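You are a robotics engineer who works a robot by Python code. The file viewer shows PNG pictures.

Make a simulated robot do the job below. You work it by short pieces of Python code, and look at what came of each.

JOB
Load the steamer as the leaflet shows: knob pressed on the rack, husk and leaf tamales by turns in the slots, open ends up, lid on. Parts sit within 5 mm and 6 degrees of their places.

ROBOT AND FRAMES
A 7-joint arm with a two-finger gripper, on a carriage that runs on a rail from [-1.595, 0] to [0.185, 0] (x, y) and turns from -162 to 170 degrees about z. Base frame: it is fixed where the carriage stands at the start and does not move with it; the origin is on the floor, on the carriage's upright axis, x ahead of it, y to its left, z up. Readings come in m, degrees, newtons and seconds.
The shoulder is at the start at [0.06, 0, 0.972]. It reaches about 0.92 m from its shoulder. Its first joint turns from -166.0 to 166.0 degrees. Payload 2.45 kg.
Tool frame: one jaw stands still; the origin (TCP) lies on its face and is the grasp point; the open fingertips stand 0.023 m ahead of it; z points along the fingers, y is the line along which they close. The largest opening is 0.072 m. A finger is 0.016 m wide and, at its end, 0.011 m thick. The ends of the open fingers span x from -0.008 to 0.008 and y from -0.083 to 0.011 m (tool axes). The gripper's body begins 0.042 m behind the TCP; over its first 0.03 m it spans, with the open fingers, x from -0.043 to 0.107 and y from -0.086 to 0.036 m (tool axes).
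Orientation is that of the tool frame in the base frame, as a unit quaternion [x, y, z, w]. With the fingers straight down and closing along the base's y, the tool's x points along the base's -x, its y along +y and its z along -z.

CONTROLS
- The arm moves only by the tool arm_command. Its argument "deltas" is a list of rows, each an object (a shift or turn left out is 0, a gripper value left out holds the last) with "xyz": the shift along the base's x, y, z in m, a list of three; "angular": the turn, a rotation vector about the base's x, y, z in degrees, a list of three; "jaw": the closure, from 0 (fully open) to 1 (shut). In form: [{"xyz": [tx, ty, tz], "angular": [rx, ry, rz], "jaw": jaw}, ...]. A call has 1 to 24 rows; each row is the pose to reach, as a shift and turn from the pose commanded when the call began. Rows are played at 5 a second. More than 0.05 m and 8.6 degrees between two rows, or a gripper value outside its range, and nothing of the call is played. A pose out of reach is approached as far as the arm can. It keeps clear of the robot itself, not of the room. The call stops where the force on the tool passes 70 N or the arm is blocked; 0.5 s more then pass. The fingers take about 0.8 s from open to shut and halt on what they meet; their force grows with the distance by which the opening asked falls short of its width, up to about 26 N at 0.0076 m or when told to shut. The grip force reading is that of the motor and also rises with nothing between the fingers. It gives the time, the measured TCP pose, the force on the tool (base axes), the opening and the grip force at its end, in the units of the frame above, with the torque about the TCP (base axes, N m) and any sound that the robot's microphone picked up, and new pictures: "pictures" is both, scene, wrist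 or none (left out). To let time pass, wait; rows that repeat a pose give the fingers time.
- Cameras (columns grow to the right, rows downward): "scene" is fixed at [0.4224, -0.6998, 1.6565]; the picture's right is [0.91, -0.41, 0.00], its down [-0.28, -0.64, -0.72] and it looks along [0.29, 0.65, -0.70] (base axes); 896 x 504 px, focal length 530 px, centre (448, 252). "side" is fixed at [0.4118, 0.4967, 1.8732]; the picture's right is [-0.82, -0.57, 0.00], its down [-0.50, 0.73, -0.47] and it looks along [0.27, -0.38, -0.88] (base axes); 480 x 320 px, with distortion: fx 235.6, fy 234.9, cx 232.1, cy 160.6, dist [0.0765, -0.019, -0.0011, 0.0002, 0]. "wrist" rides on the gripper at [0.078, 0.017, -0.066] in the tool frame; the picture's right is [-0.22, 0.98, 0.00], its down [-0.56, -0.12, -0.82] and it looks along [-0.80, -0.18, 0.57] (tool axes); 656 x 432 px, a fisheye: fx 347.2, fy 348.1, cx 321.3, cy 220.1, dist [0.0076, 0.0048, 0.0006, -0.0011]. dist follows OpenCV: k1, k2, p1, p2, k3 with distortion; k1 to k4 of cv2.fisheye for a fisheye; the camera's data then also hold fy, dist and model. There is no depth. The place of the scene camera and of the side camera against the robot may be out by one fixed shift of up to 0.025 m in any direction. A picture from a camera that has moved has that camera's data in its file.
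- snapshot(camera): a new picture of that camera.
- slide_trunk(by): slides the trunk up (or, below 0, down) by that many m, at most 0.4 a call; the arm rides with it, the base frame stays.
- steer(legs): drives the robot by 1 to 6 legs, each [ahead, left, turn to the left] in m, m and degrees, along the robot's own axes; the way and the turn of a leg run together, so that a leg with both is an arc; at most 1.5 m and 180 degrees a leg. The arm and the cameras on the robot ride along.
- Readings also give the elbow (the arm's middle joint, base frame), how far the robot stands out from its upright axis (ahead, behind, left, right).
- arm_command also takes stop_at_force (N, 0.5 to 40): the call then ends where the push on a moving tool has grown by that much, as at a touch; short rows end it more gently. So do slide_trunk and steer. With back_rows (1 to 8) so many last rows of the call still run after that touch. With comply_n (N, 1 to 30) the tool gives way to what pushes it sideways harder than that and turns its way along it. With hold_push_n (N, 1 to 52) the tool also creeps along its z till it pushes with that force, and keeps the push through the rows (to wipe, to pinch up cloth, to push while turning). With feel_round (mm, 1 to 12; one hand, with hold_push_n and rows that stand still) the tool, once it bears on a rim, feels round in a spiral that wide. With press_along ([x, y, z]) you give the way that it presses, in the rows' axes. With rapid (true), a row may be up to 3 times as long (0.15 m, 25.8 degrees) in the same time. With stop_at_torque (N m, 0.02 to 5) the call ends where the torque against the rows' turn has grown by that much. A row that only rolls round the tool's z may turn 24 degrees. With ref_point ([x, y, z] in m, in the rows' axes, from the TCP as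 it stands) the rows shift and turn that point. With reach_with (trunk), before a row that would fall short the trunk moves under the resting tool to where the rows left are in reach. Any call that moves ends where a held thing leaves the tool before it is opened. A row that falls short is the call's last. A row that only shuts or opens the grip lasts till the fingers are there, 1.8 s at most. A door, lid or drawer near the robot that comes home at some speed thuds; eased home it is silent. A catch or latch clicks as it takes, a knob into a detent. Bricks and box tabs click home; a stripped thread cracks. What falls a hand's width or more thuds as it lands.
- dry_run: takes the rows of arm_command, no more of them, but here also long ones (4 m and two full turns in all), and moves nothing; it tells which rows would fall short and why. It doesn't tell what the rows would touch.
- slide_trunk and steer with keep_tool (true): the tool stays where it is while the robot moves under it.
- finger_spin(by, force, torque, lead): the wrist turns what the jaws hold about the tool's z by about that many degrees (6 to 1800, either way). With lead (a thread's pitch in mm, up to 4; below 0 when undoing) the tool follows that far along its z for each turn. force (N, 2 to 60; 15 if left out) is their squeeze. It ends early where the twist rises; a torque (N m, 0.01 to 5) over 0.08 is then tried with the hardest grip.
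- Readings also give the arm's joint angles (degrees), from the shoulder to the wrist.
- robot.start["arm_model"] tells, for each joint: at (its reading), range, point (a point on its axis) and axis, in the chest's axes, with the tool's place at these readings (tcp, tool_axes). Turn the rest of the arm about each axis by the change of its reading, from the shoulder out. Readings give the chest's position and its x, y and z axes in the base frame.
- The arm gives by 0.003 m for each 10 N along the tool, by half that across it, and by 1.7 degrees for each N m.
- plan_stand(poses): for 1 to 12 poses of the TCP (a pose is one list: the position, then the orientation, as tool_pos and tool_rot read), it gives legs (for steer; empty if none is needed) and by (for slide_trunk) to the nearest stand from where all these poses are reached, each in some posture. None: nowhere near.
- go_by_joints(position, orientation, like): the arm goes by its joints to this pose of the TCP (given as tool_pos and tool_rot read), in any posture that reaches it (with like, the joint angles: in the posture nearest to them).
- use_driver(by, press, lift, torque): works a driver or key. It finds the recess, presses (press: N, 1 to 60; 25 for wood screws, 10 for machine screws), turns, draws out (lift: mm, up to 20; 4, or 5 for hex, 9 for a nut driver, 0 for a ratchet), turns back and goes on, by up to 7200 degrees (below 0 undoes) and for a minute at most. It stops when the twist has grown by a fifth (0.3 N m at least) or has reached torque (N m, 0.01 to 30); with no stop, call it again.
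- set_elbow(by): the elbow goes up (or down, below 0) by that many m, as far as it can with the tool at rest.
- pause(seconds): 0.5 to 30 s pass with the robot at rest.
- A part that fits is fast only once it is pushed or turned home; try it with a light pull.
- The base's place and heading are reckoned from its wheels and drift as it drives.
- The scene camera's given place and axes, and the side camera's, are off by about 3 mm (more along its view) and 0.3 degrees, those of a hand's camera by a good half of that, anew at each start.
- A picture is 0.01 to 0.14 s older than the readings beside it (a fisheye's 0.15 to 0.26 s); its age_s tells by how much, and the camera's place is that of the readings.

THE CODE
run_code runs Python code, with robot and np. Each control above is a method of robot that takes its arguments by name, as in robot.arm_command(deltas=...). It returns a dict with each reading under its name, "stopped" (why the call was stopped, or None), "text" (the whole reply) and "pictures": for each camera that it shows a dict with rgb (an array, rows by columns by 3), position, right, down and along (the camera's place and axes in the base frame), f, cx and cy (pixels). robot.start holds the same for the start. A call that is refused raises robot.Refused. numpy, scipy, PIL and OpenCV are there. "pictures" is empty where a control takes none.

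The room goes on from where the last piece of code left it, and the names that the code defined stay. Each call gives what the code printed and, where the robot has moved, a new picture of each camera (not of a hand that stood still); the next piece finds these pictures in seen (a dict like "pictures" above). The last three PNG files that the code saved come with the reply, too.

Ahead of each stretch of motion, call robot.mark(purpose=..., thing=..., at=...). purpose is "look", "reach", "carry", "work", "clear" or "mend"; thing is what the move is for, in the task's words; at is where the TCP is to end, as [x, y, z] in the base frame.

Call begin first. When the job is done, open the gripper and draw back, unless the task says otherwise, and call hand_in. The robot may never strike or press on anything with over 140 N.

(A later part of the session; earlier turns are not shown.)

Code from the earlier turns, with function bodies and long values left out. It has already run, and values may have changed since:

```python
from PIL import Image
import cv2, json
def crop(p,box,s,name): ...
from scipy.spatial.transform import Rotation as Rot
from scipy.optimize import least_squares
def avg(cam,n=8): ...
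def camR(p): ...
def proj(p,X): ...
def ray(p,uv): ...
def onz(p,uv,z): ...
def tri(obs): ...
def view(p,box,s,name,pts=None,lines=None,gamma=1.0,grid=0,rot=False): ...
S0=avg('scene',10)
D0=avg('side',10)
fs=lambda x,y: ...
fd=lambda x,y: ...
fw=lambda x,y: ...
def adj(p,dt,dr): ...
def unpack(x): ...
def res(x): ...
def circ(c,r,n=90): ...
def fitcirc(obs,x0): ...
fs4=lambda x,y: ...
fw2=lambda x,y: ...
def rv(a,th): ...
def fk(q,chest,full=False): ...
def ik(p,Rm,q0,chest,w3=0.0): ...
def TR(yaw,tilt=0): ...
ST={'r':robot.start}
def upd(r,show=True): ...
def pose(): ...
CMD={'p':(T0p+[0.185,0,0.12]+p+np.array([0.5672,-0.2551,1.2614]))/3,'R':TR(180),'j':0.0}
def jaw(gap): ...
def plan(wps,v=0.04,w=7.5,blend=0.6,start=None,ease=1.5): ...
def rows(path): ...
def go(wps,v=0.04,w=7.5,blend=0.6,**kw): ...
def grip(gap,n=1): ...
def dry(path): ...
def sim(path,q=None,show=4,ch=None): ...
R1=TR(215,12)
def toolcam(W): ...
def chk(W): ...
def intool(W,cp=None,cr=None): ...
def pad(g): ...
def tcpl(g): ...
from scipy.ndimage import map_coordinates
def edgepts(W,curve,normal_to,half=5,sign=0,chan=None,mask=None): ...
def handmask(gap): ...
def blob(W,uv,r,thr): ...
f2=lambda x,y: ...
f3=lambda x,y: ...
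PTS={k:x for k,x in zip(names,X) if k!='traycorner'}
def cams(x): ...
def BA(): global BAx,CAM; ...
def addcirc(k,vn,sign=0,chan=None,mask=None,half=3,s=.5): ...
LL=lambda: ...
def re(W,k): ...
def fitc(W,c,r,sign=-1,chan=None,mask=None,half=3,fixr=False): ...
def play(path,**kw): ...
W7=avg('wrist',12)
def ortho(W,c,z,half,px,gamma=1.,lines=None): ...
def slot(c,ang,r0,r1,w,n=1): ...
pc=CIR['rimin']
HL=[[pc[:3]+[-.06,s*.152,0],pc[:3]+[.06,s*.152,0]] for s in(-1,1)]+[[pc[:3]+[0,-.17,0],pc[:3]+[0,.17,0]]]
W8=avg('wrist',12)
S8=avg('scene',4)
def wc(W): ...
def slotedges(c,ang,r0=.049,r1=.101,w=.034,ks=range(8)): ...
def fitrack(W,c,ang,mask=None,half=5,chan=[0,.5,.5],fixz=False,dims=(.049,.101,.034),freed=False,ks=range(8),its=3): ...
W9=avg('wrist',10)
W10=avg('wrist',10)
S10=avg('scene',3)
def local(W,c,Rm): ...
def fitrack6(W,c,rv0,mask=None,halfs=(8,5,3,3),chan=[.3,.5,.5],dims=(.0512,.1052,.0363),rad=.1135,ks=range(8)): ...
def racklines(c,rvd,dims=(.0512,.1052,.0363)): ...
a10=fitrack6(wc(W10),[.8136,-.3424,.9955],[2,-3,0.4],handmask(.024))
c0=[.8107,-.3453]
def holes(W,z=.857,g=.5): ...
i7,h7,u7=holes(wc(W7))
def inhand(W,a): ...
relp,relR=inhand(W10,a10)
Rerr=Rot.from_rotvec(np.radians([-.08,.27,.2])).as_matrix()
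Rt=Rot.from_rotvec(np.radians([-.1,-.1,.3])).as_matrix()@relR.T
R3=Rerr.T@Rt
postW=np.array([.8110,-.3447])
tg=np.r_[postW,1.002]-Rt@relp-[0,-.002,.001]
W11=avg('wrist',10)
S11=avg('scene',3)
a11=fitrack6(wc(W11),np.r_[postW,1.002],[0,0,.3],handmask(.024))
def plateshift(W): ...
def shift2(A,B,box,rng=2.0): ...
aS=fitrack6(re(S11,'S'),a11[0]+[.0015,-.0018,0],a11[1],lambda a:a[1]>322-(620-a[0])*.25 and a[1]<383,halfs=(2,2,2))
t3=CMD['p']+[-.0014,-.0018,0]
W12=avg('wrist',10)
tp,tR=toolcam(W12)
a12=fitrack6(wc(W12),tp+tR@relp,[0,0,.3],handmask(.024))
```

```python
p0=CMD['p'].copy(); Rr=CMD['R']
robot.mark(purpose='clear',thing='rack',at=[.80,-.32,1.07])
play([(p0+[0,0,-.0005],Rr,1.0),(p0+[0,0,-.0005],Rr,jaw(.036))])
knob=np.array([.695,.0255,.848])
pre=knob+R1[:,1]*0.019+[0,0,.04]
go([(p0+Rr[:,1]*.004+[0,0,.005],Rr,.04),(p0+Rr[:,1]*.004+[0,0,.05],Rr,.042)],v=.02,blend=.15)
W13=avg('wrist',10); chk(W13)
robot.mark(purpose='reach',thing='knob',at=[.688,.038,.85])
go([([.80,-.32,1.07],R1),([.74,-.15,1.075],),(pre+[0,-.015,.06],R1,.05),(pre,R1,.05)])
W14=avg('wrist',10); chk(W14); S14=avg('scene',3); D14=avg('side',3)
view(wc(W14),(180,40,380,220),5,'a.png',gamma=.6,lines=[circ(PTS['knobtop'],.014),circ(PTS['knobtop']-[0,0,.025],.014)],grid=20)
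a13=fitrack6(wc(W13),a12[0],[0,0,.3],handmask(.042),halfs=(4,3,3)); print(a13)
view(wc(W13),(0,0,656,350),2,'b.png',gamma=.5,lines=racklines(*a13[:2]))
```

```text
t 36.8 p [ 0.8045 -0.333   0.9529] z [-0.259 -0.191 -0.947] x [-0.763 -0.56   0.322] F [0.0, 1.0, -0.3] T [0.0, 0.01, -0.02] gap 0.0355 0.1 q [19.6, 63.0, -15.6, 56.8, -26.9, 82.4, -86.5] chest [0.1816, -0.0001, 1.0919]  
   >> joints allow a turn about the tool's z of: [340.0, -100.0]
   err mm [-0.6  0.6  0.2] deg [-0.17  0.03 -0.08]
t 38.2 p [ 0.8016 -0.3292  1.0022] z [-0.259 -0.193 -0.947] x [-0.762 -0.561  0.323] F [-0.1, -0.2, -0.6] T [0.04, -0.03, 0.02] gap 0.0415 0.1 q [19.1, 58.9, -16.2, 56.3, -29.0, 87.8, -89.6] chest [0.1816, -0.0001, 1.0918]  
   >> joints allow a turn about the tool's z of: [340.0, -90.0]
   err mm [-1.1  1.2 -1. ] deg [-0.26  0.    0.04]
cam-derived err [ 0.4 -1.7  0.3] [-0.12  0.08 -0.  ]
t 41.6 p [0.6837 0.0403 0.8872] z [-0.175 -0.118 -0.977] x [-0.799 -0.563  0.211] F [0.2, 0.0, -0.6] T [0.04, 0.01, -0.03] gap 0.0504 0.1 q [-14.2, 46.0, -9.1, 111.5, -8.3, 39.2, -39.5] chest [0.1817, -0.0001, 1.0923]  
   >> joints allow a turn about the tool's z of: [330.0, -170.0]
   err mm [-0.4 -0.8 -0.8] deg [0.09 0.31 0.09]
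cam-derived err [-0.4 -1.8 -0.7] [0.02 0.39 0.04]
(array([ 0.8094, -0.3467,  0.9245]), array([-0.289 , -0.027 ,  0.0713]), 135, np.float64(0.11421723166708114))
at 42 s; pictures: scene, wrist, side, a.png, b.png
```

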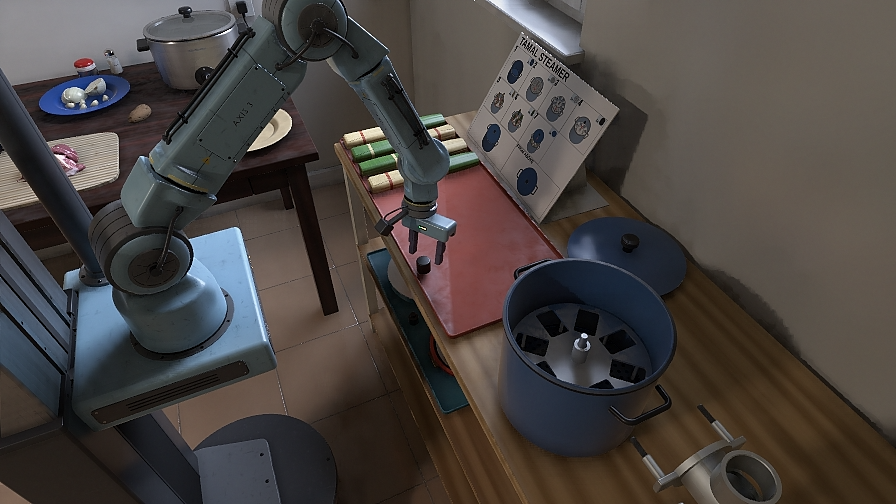

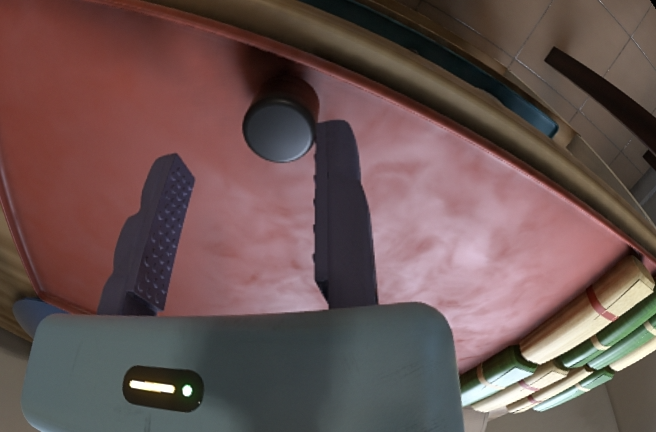

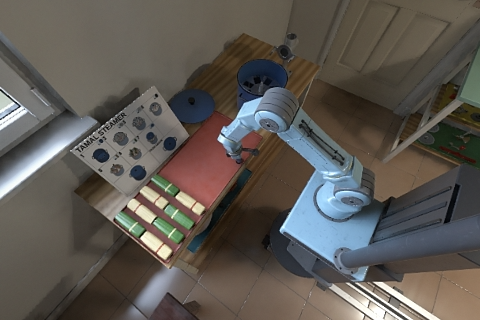

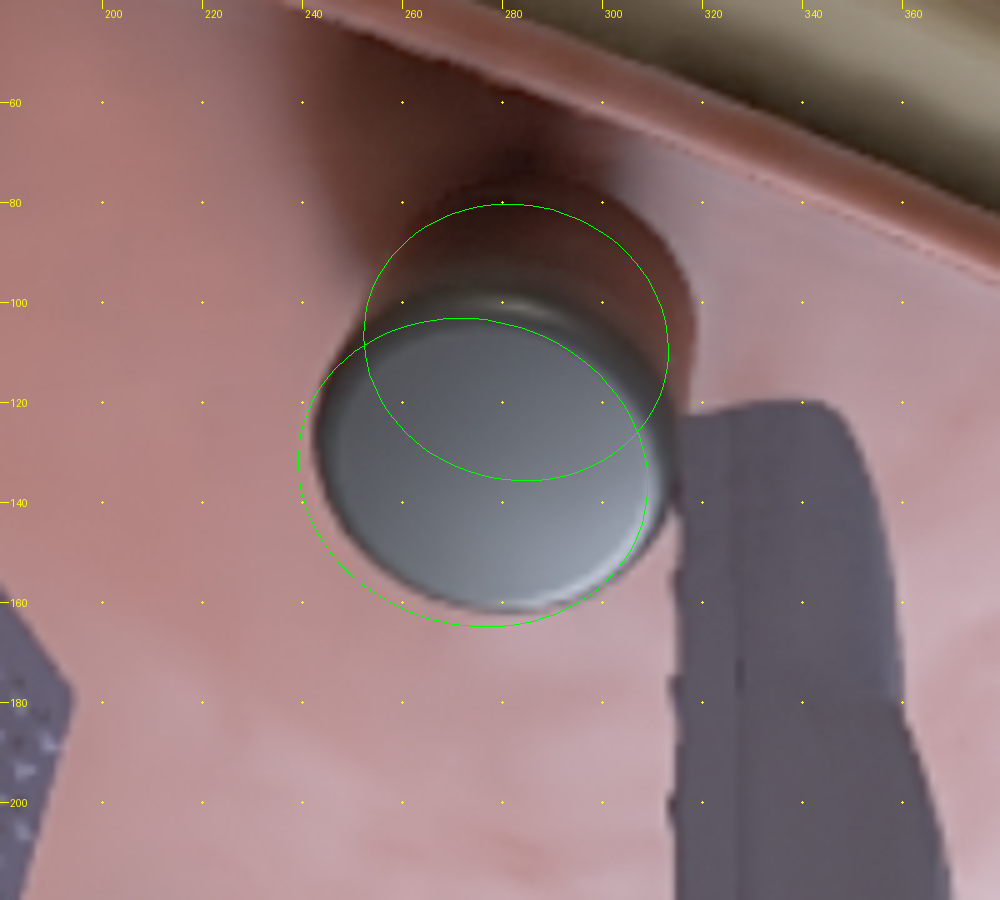

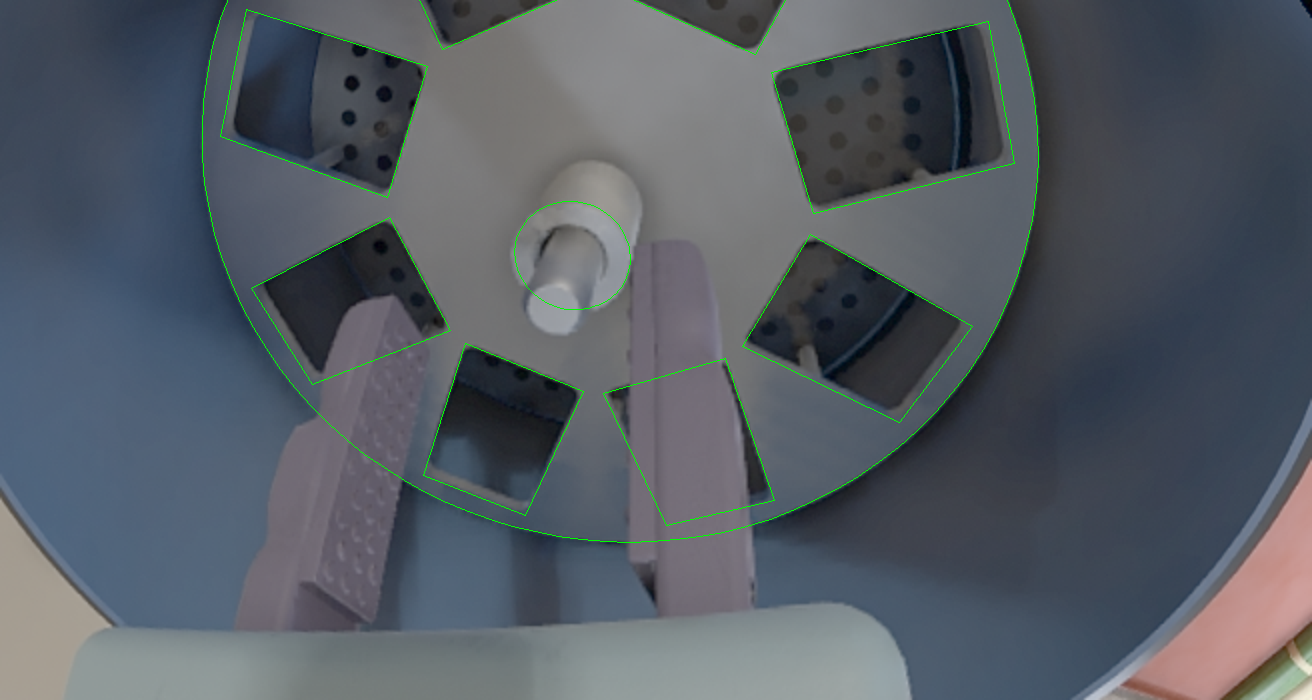

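```python
Wc=wc(W14); print(onz(Wc,np.array([278,132.]),.847))
f5=lambda x,y:(180+x/5-.5,40+y/5-.5)
for z in(.823,.828): print(onz(Wc,np.array([f5(400,48),f5(700,160),f5(990,275),f5(400,5),f5(700,112),f5(990,222)]),z)[:,:2].T)
print(shift2(S0,S14,(600,380,675,430)),shift2(S0,S14,(480,60,600,190)),shift2(S0,S14,(150,10,250,90)),shift2(S0,S14,(412,252,435,278)))
print(fitc(re(S14,'S'),[.8094,-.3439,1.0216],.1178,1,[.6,.4,0]))
Image.fromarray(np.hstack([ortho(W,pc,.99,.18,.0005,.6,lines=HL) for W in(re(S8,'S'),re(S14,'S'))])).save('b.png')
Image.fromarray(np.hstack([ortho(W,[.82,.44],.851,.17,.0005,1.) for W in(re(S0,'S'),wc(W8),re(D0,'D'))])).save('a.png')
```

```text
[0.6933 0.0253 0.847 ]
[[0.6718 0.6717 0.6709 0.6682 0.6677 0.6665]
 [0.0055 0.0327 0.06   0.0043 0.031  0.0577]]
[[0.6701 0.6701 0.6693 0.6666 0.6662 0.665 ]
 [0.006  0.0323 0.0586 0.0048 0.0307 0.0564]]
(np.float64(0.65), np.float64(0.0), np.float64(-0.3)) (np.float64(0.97), np.float64(0.0), np.float64(0.1)) (np.float64(0.79), np.float64(-0.1), np.float64(0.0)) (np.float64(0.8), np.float64(0.2), np.float64(-0.2))
(array([ 0.8099, -0.3438,  1.0216]), np.float64(0.1180731296326437), 155, np.float64(0.4032281065208185))
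at 42 s; pictures: b.png
```

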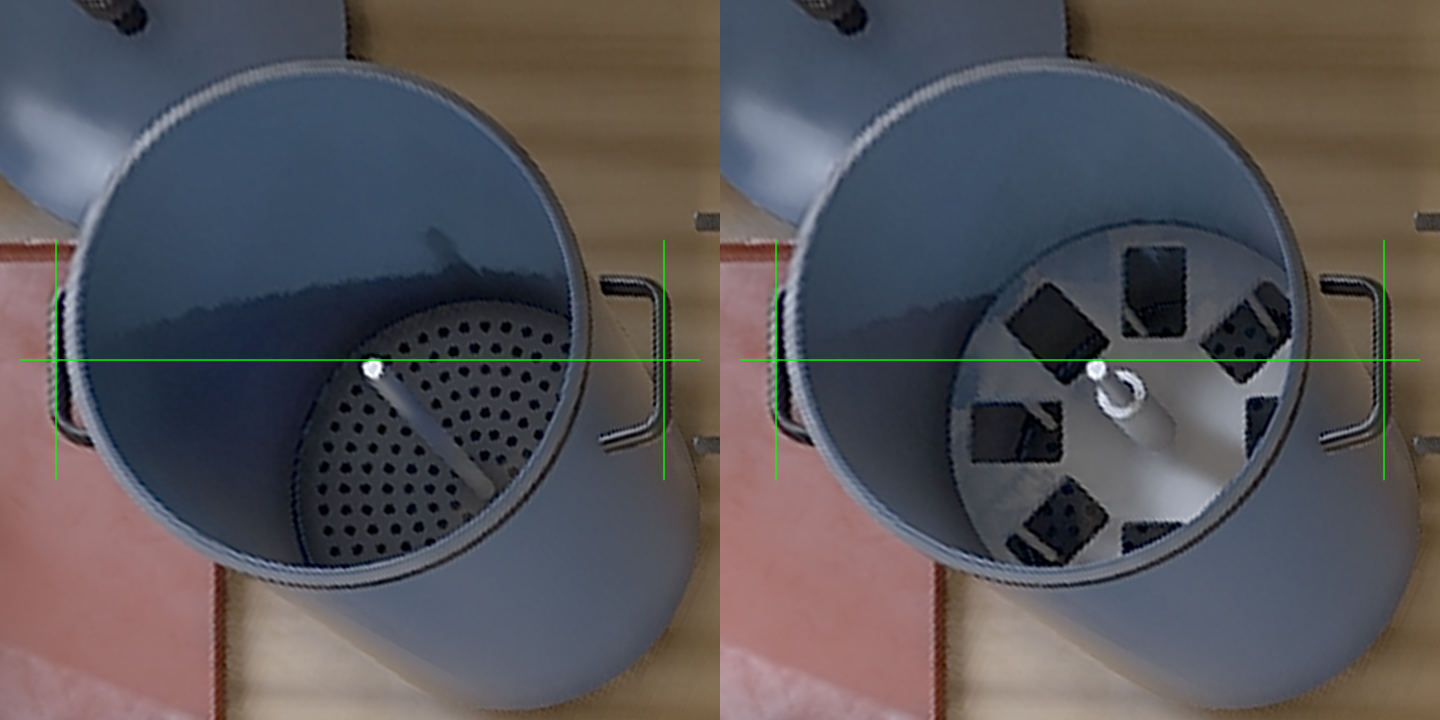

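```python
Rk=TR(206,12); knob=np.array([.6937,.0268,.847])
gk=np.r_[knob[:2],.837]-Rk[:,2]*.0142+Rk[:,1]*.0153
go([(gk+[0,0,.014]+Rk[:,1]*.003,Rk,.046),(gk,Rk,.042)],v=.018,blend=.3)
if abs(ST['r']['wrist_force'][2])<3: grip(0)
W15=avg('wrist',10); chk(W15)
kk=np.array([.6933,.0253,.847])
view(wc(W15),(190,90,370,270),6,'a.png',gamma=.6,lines=[circ(kk,.015),circ(kk-[0,0,.024],.015)],grid=20)
```

```text
t 42.8 p [0.6899 0.0411 0.8498] z [-0.184 -0.096 -0.978] x [-0.878 -0.431  0.207] F [0.7, -0.2, 1.3] T [-0.01, -0.02, -0.01] gap 0.0434 0.0 q [-13.7, 51.1, -9.2, 109.3, -3.4, 36.4, -33.6] chest [0.1817, -0.0002, 1.0923]  
   >> joints allow a turn about the tool's z of: [320.0, -180.0]
   err mm [ 0.3 -0.7 -1.1] deg [-0.24 -0.15  0.17]
t 43.6 p [0.6899 0.0411 0.8499] z [-0.184 -0.096 -0.978] x [-0.878 -0.431  0.207] F [-0.1, -0.4, 0.9] T [-0.01, -0.02, 0.04] gap 0.0288 25.9 q [-13.7, 51.1, -9.2, 109.4, -3.4, 36.4, -33.6] chest [0.1816, -0.0001, 1.0923]  
   >> mean force: [-0.14, -0.35, 0.31]
   >> joints allow a turn about the tool's z of: [320.0, -180.0]
   err mm [ 0.3 -0.7 -1. ] deg [-0.24 -0.15  0.17]
cam-derived err [-0.2 -0.9  0.9] [-0.19  0.01  0.21]
at 44 s; pictures: scene, wrist, side, a.png
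```

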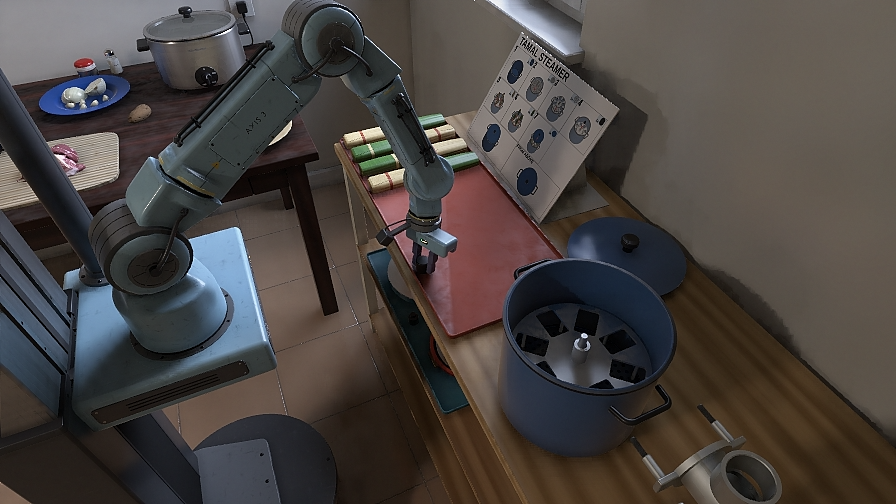

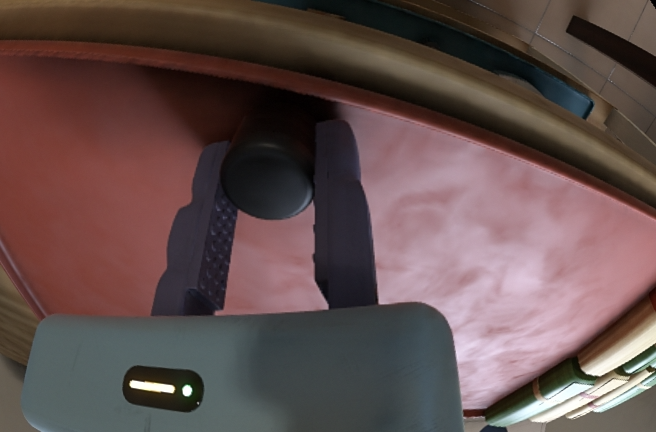

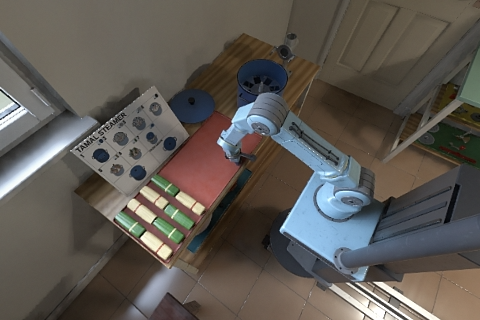

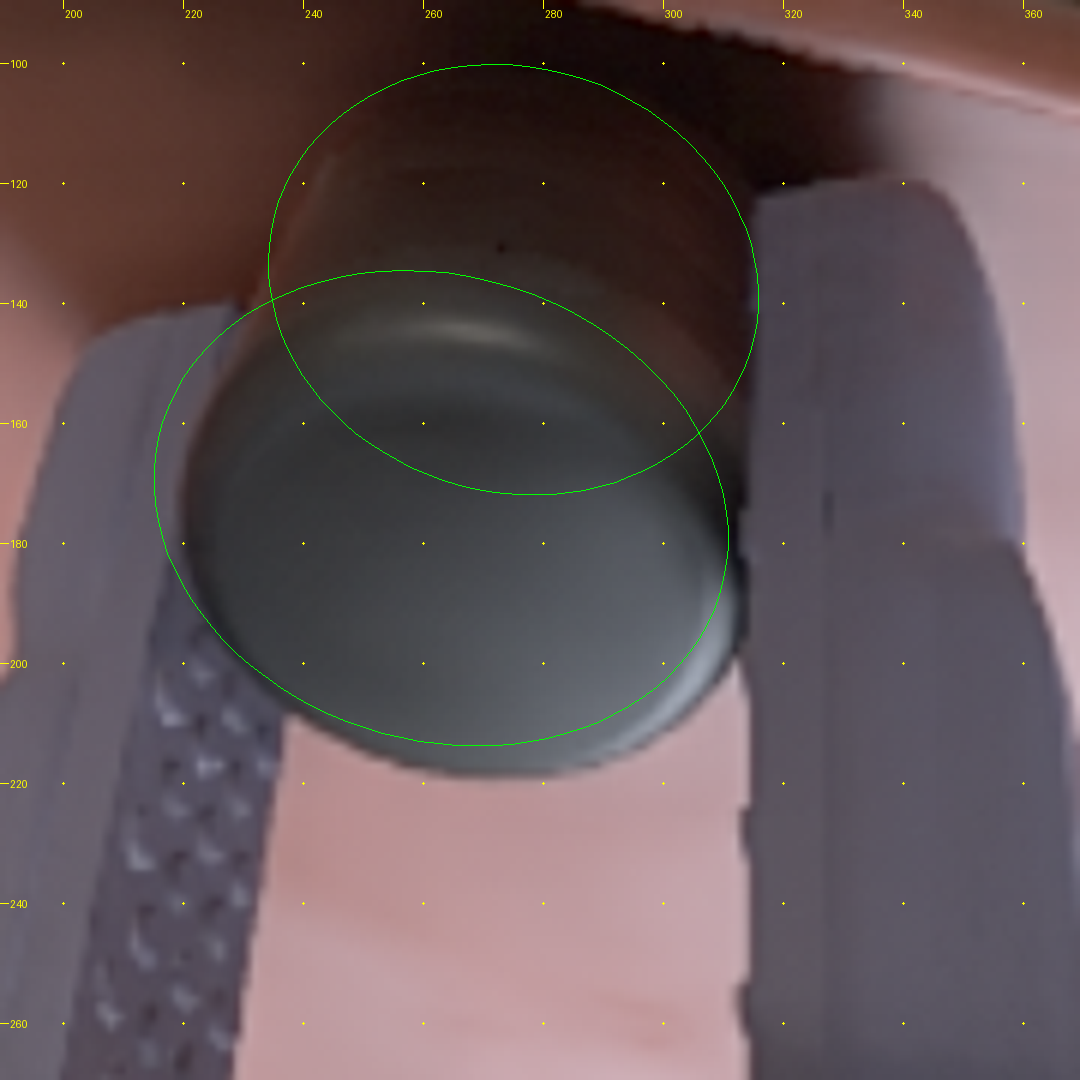

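```python
f6=lambda x,y:(190+x/6-.5,90+y/6-.5)
sil15=np.array([f6(*a) for a in [(182,500),(205,405),(237,340),(264,283),(302,205),(200,597),(282,708),(400,765),(510,780),(620,758),(700,706),(743,630)]])
sil14=np.array([f5(*a) for a in [(312,435),(330,363),(362,312),(340,525),(410,586),(510,614),(600,590),(660,532),(695,325),(690,400)]])
def sdf_min(W,uv,c,R=.015,rho=.002):
    d=ray(W,uv); t=np.arange(.06,.2,.0002); Q=W['position']+d[:,None]*t[None,:,None]-c
    a=np.hypot(Q[...,0],Q[...,1])-(R-rho); b=np.maximum(Q[...,2]+rho,-Q[...,2]-.03)
    return (np.hypot(np.maximum(a,0),np.maximum(b,0))+np.minimum(np.maximum(a,b),0)-rho).min(1)
for rho in(.0015,.0025,.004):
  for W,sl in((W15,sil15),(W14,sil14)):
    s=least_squares(lambda c:sdf_min(wc(W),sl,c,rho=rho)*1000,[.6933,.0253,.85],x_scale=.001,diff_step=1e-5); tp,tR=toolcam(W); print(rho,s.x,np.abs(s.fun).mean().round(3),tR.T@(s.x-tp))
for W,uv in((W12,f3(519,501)),(W13,f3(554,311))):
    print([onz(wc(W),np.array(uv),z) for z in(.979,.981)])
print(tri([(wc(W12),f3(519,501)),(wc(W13),f3(554,311))]))
```

```text
0.0015 [0.6934 0.027  0.85  ] 0.122 [ 0.0022 -0.0143  0.0023]
0.0015 [0.6944 0.0253 0.8454] 0.124 [-0.0096 -0.0178  0.0407]
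0.0025 [0.6932 0.0271 0.8508] 0.11 [ 0.0025 -0.0142  0.0016]
0.0025 [0.6943 0.0253 0.8462] 0.128 [-0.0094 -0.0177  0.0399]
0.004 [0.693  0.0271 0.852 ] 0.1 [ 0.0029 -0.014   0.0004]
0.004 [0.6942 0.0253 0.8474] 0.133 [-0.0091 -0.0177  0.0388]
[array([ 0.8112, -0.3431,  0.979 ]), array([ 0.8093, -0.3433,  0.981 ])]
[array([ 0.811 , -0.3457,  0.979 ]), array([ 0.8099, -0.3457,  0.981 ])]
(array([ 0.8095, -0.3445,  0.9811]), [array([-5.3, -1. ]), array([3.4, 0.7])])
at 44 s; pictures: none, as the robot has not moved
```

```python
relk=np.array([.002,-.0145,.0025])
tk=np.array([.8102,-.3447,1.029])-Rerr@R1@relk-[0,-.0014,0]
robot.mark(purpose='carry',thing='knob',at=[float(tk[0]),float(tk[1]),1.008])
go([(gk+[.003,0,.05],),([.73,-.07,1.05],),([.78,-.24,1.085],R1),(tk+[0,0,.035],),(tk,)],blend=.5)
W16=avg('wrist',12); chk(W16); S16=avg('scene',4)
tp,tR=toolcam(W16); kk=tp+tR@relk; print(kk)
a16=fitrack6(wc(W16),a13[0],[0,0,.1],handmask(.03),halfs=(4,3,3)); print(a16)
view(wc(W16),(190,50,370,230),6,'a.png',gamma=.5,lines=[circ(kk,.015),circ(kk-[0,0,.027],.015),circ(np.r_[kk[:2],.980],.005),circ(np.r_[kk[:2],.957],.012)],grid=20)
view(re(S16,'S'),(555,290,625,370),12,'b.png',gamma=.6,lines=[circ(kk,.015),circ(kk-[0,0,.027],.015),circ(np.r_[kk[:2],.980],.005)])
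```

```text
t 47.3 p [ 0.8016 -0.329   1.0306] z [-0.172 -0.117 -0.978] x [-0.801 -0.561  0.208] F [-0.2, 0.0, 0.2] T [0.01, 0.0, -0.01] gap 0.0282 26.0 q [22.1, 55.1, -12.3, 57.7, -26.1, 86.9, -89.9] chest [0.1815, -0.0001, 1.0919]  
   >> joints allow a turn about the tool's z of: [340.0, -90.0]
   err mm [-2.3  1.  -0.4] deg [ 0.15  0.08 -0.04]
cam-derived err [-0.6 -0.8 -0.2] [0.22 0.07 0.01]
[ 0.8096 -0.3441  1.0287]
(array([ 0.8099, -0.3465,  0.9227]), array([-0.2752, -0.2522,  0.0801]), 102, np.float64(0.1229653367282868))
at 47 s; pictures: scene, wrist, side, a.png, b.png
```

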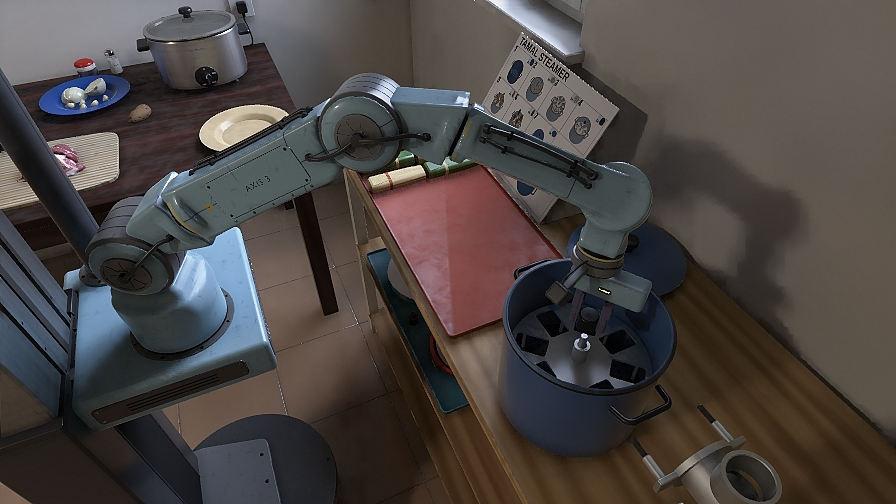

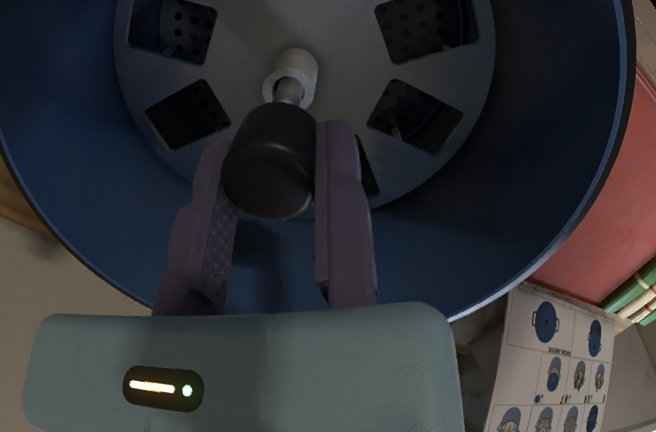

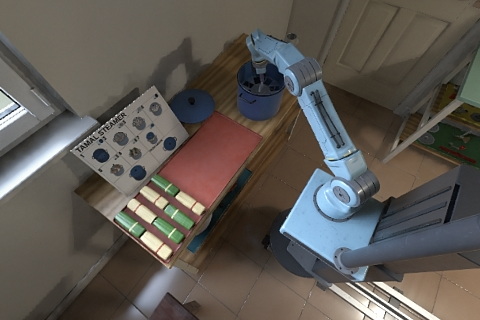

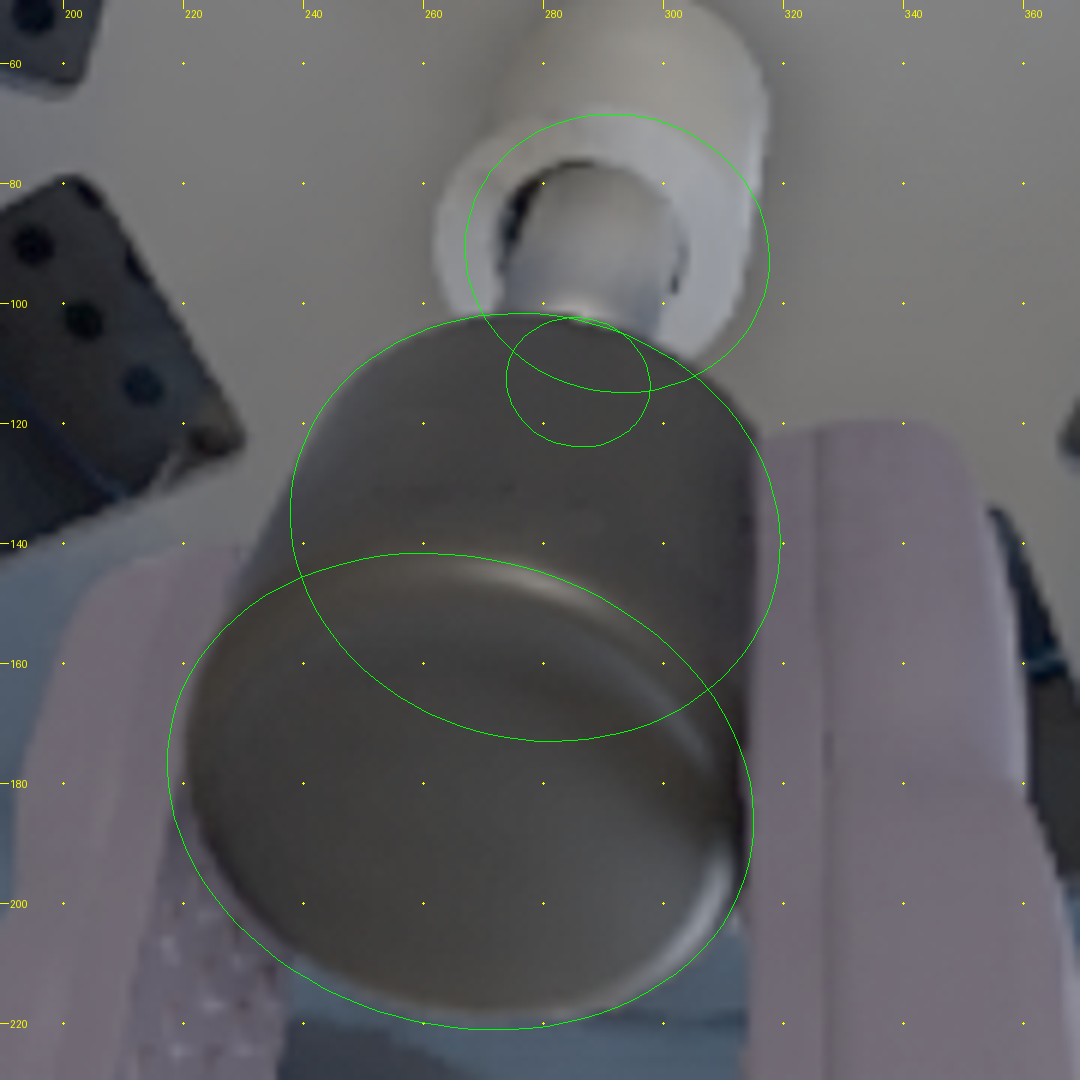

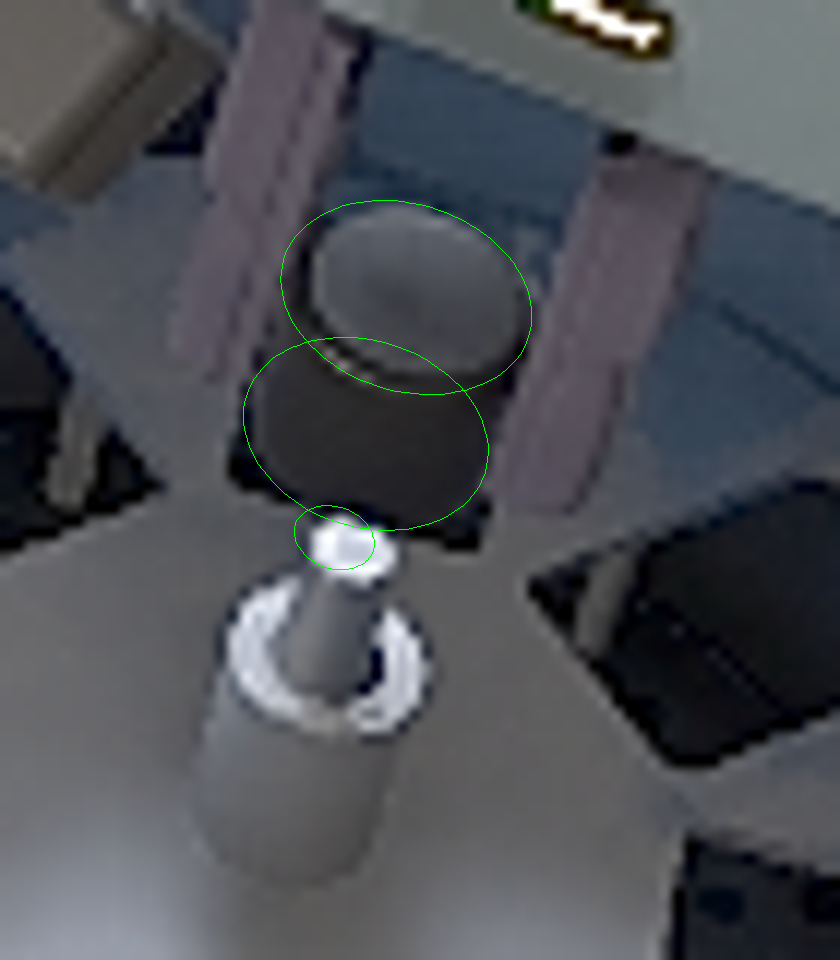

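```python
t4=CMD['p']-R1[:,1]*.0012+np.r_[R1[:2,0],0]*.0003
r=go([(t4+[0,0,-.008],),(np.r_[t4[:2],.984],)],v=.004,blend=.1,stop_at_force=4)
W17=avg('wrist',12); chk(W17); S17=avg('scene',4)
tp,tR=toolcam(W17); kk=tp+tR@relk; print(kk)
view(wc(W17),(190,50,370,230),6,'a.png',gamma=.5,lines=[circ(kk,.015),circ(kk-[0,0,.027],.015),circ(np.r_[kk[:2],.924],.012)],grid=20)
view(re(S17,'S'),(555,290,625,370),12,'b.png',gamma=.6)
```

```text
t 50.6 p [ 0.8031 -0.3303  0.9879] z [-0.168 -0.123 -0.978] x [-0.803 -0.559  0.208] F [-0.1, 0.7, -1.2] T [-0.11, -0.12, -0.04] gap 0.0282 25.6 q [22.3, 57.7, -11.7, 60.0, -24.0, 80.3, -86.3] chest [0.1816, -0.0001, 1.0919] STOP stopped in row 14: the force on the tool changed by as much as was asked; the commanded pose now lies on the row's line, as far along as the tool got
   >> joints allow a turn about the tool's z of: [340.0, -100.0]
   >> heard: snap
   >> stopped in row 14: the force on the tool changed by as much as was asked; the commanded pose now lies on the row's line, as far along as the tool got
cam-derived err [-0.4 -1.1 -2.3] [-0.29 -0.14 -0.02]
[ 0.8102 -0.3456  0.9841]
at 51 s; pictures: scene, wrist, side, a.png, b.png
```

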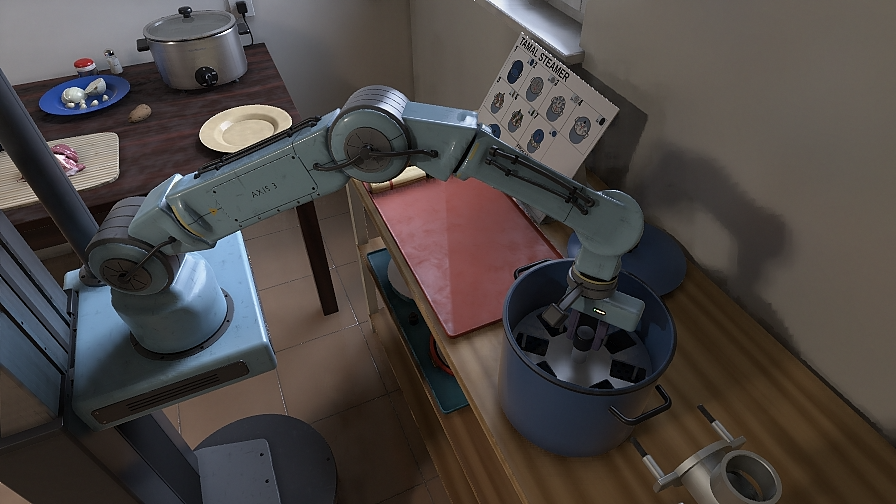

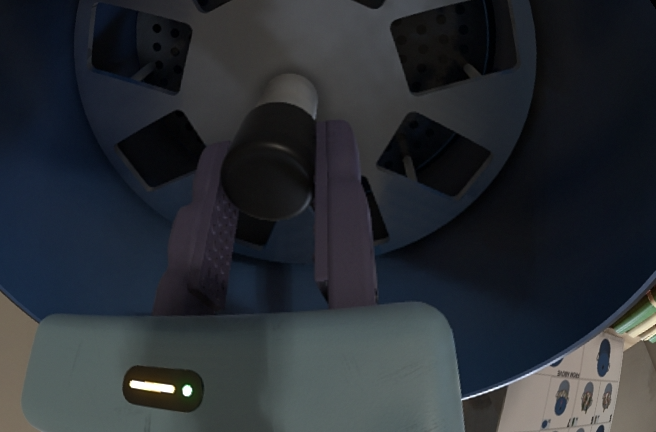

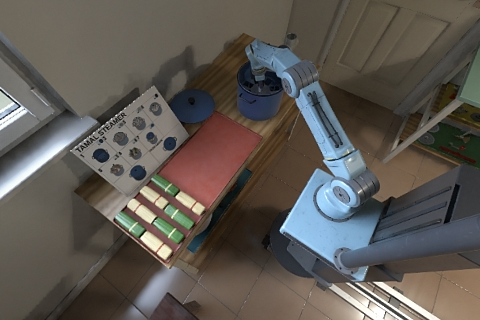

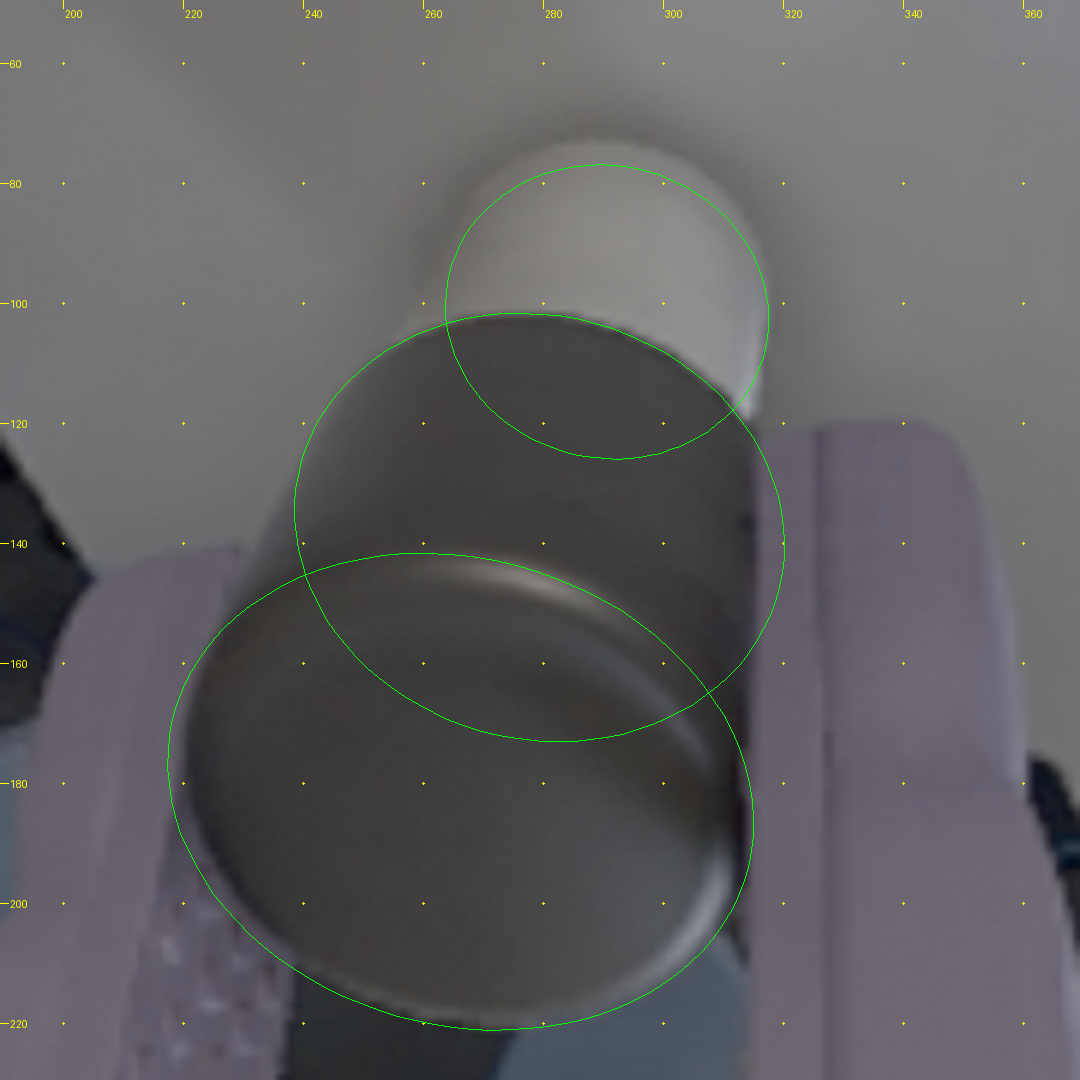

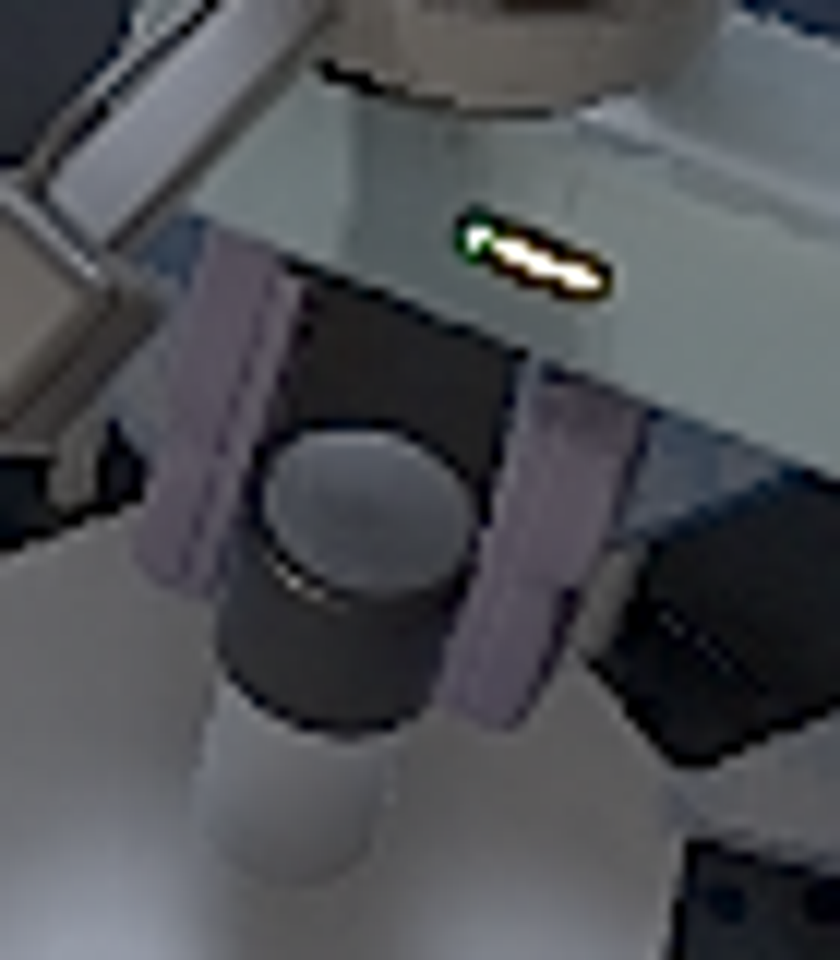

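```python
p0=CMD['p'].copy()
robot.mark(purpose='work',thing='knob',at=[float(a) for a in p0])
play([(p0+[0,0,-.003],R1,1.),(p0+[0,0,-.0065],R1,1.),(p0+[0,0,-.0065],R1,1.)])
play([(p0+[0,0,-.002],R1,1.),(p0+[0,0,.001],R1,1.),(p0+[0,0,.003],R1,1.),(p0+[0,0,.003],R1,1.)])
W18=avg('wrist',12); chk(W18)
for W in(W17,W18):
    a=fitrack6(wc(W),a13[0],[0,0,.1],handmask(.03),halfs=(4,3,3)); print(a,inhand(W,a)[0])
```

```text
t 51.3 p [ 0.8031 -0.3302  0.9879] z [-0.167 -0.125 -0.978] x [-0.803 -0.558  0.209] F [-1.7, 2.0, 11.3] T [-0.08, 0.02, -0.05] gap 0.0282 25.9 q [22.3, 57.8, -11.7, 59.8, -24.0, 80.2, -86.3] chest [0.1807, 0.0001, 1.0922]  
   >> joints allow a turn about the tool's z of: [340.0, -100.0]
   err mm [-1.2  1.   6. ] deg [-0.37 -0.21 -0.09]
t 52.2 p [ 0.8044 -0.3316  0.9889] z [-0.172 -0.117 -0.978] x [-0.8   -0.563  0.208] F [0.4, -0.5, -4.4] T [0.07, 0.03, -0.01] gap 0.0282 25.9 q [22.5, 57.8, -11.5, 59.5, -24.3, 81.3, -87.0] chest [0.1819, -0.0002, 1.0914]  
   >> joints allow a turn about the tool's z of: [340.0, -100.0]
   err mm [ 0.1 -0.4 -2.5] deg [0.15 0.09 0.1 ]
cam-derived err [-0.8 -2.2 -1.5] [0.13 0.07 0.05]
(array([ 0.8096, -0.3464,  0.9215]), array([-0.3194,  0.0558,  0.0104]), 117, np.float64(0.11045328267832628)) [-0.0102 -0.0145  0.0639]
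(array([ 0.809 , -0.347 ,  0.9252]), array([0.106 , 0.3064, 0.0725]), 118, np.float64(0.10592800680557975)) [-0.0102 -0.0145  0.0639]
at 52 s; pictures: scene, wrist, side
```

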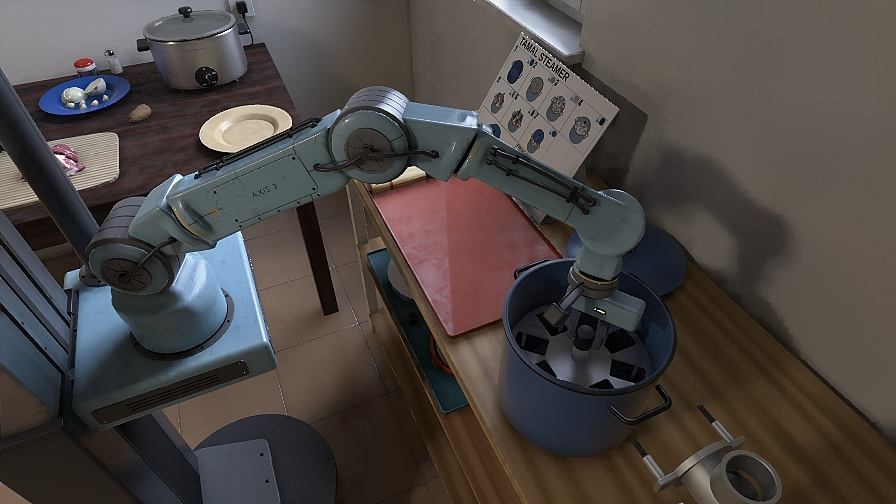

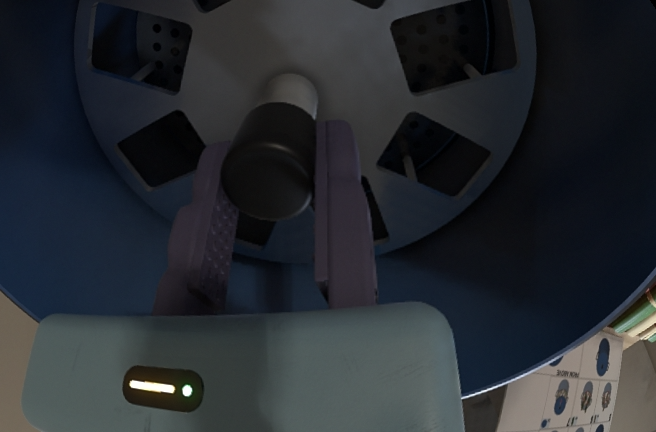

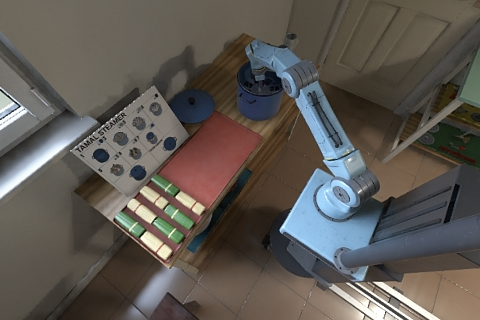

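```python
p1=p0+[0,.001,-.001]
play([(p1+[0,0,.003],R1,1.),(p1,R1,1.),(p1,R1,jaw(.042))])
robot.mark(purpose='clear',thing='knob',at=[.802,-.326,1.05])
go([(p1+R1[:,1]*.004+[0,0,.004],R1,.045),(p1+R1[:,1]*.004+[0,0,.065],R1,.056)],v=.025,blend=.15)
W19=avg('wrist',12); chk(W19); S19=avg('scene',4); D19=avg('side',4)
a19=fitrack6(wc(W19),a13[0],[0,0,.1],handmask(.056),halfs=(4,3,3)); print(a19)
def grid2(c,half,step=.02):
    xs=np.arange(np.ceil((c[0]-half)/step),(c[0]+half)/step)*step; ys=np.arange(np.ceil((c[1]-half)/step),(c[1]+half)/step)*step
    return [[[x-.0006,y],[x+.0006,y]] for x in xs for y in ys]
def orth2(W,c,z,half,px,g=1.,lines=[]):
    im=ortho(W,c,z,half,px,g,grid2(c,half)+list(lines)); n=im.shape[0]
    for x in np.arange(np.ceil((c[0]-half)/.04),(c[0]+half)/.04)*.04: cv2.putText(im,'%.2f'%x,(0,int((c[0]-x)/px+n/2)+4),0,.4,(0,255,255))
    for y in np.arange(np.ceil((c[1]-half)/.04),(c[1]+half)/.04)*.04: cv2.putText(im,'%.2f'%y,(int((c[1]-y)/px+n/2)-14,12),0,.4,(0,255,255))
    return im
Image.fromarray(np.hstack([orth2(W,[.82,.43],.851,.17,.0004) for W in(re(S0,'S'),re(D19,'D'))])).save('a.png')
Image.fromarray(np.hstack([orth2(W,[.82,.43],.851,.17,.0004) for W in(wc(W8),wc(W9))])).save('b.png')
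view(W8,(370,10,656,345),4,'c.png',grid=20)
```

```text
t 53.1 p [ 0.8035 -0.3296  0.9873] z [-0.171 -0.12  -0.978] x [-0.802 -0.559  0.209] F [-1.9, 0.4, 0.8] T [0.03, 0.03, 0.01] gap 0.0417 0.1 q [22.4, 57.8, -11.5, 59.8, -24.1, 80.6, -86.5] chest [0.1816, -0.0, 1.0916]  
   >> joints allow a turn about the tool's z of: [340.0, -100.0]
   err mm [-0.8  0.6 -0.1] deg [-0.08  0.   -0.13]
t 54.5 p [ 0.8007 -0.3262  1.052 ] z [-0.166 -0.121 -0.979] x [-0.802 -0.561  0.206] F [0.7, 0.5, 0.2] T [-0.03, 0.03, 0.0] gap 0.0551 0.0 q [22.0, 53.4, -12.2, 57.2, -27.4, 89.4, -90.8] chest [0.1817, -0.0001, 1.0915]  
   >> joints allow a turn about the tool's z of: [340.0, -90.0]
   err mm [-1.3  0.7 -0.4] deg [-0.11 -0.24  0.  ]
cam-derived err [ 0.6 -1.8  0.5] [-0.11 -0.05 -0.03]
(array([ 0.8107, -0.3471,  0.9239]), array([-0.2502, -0.0465, -0.0488]), 118, np.float64(0.1378666972747152))
at 55 s; pictures: scene, wrist, side, a.png, b.png, c.png
```

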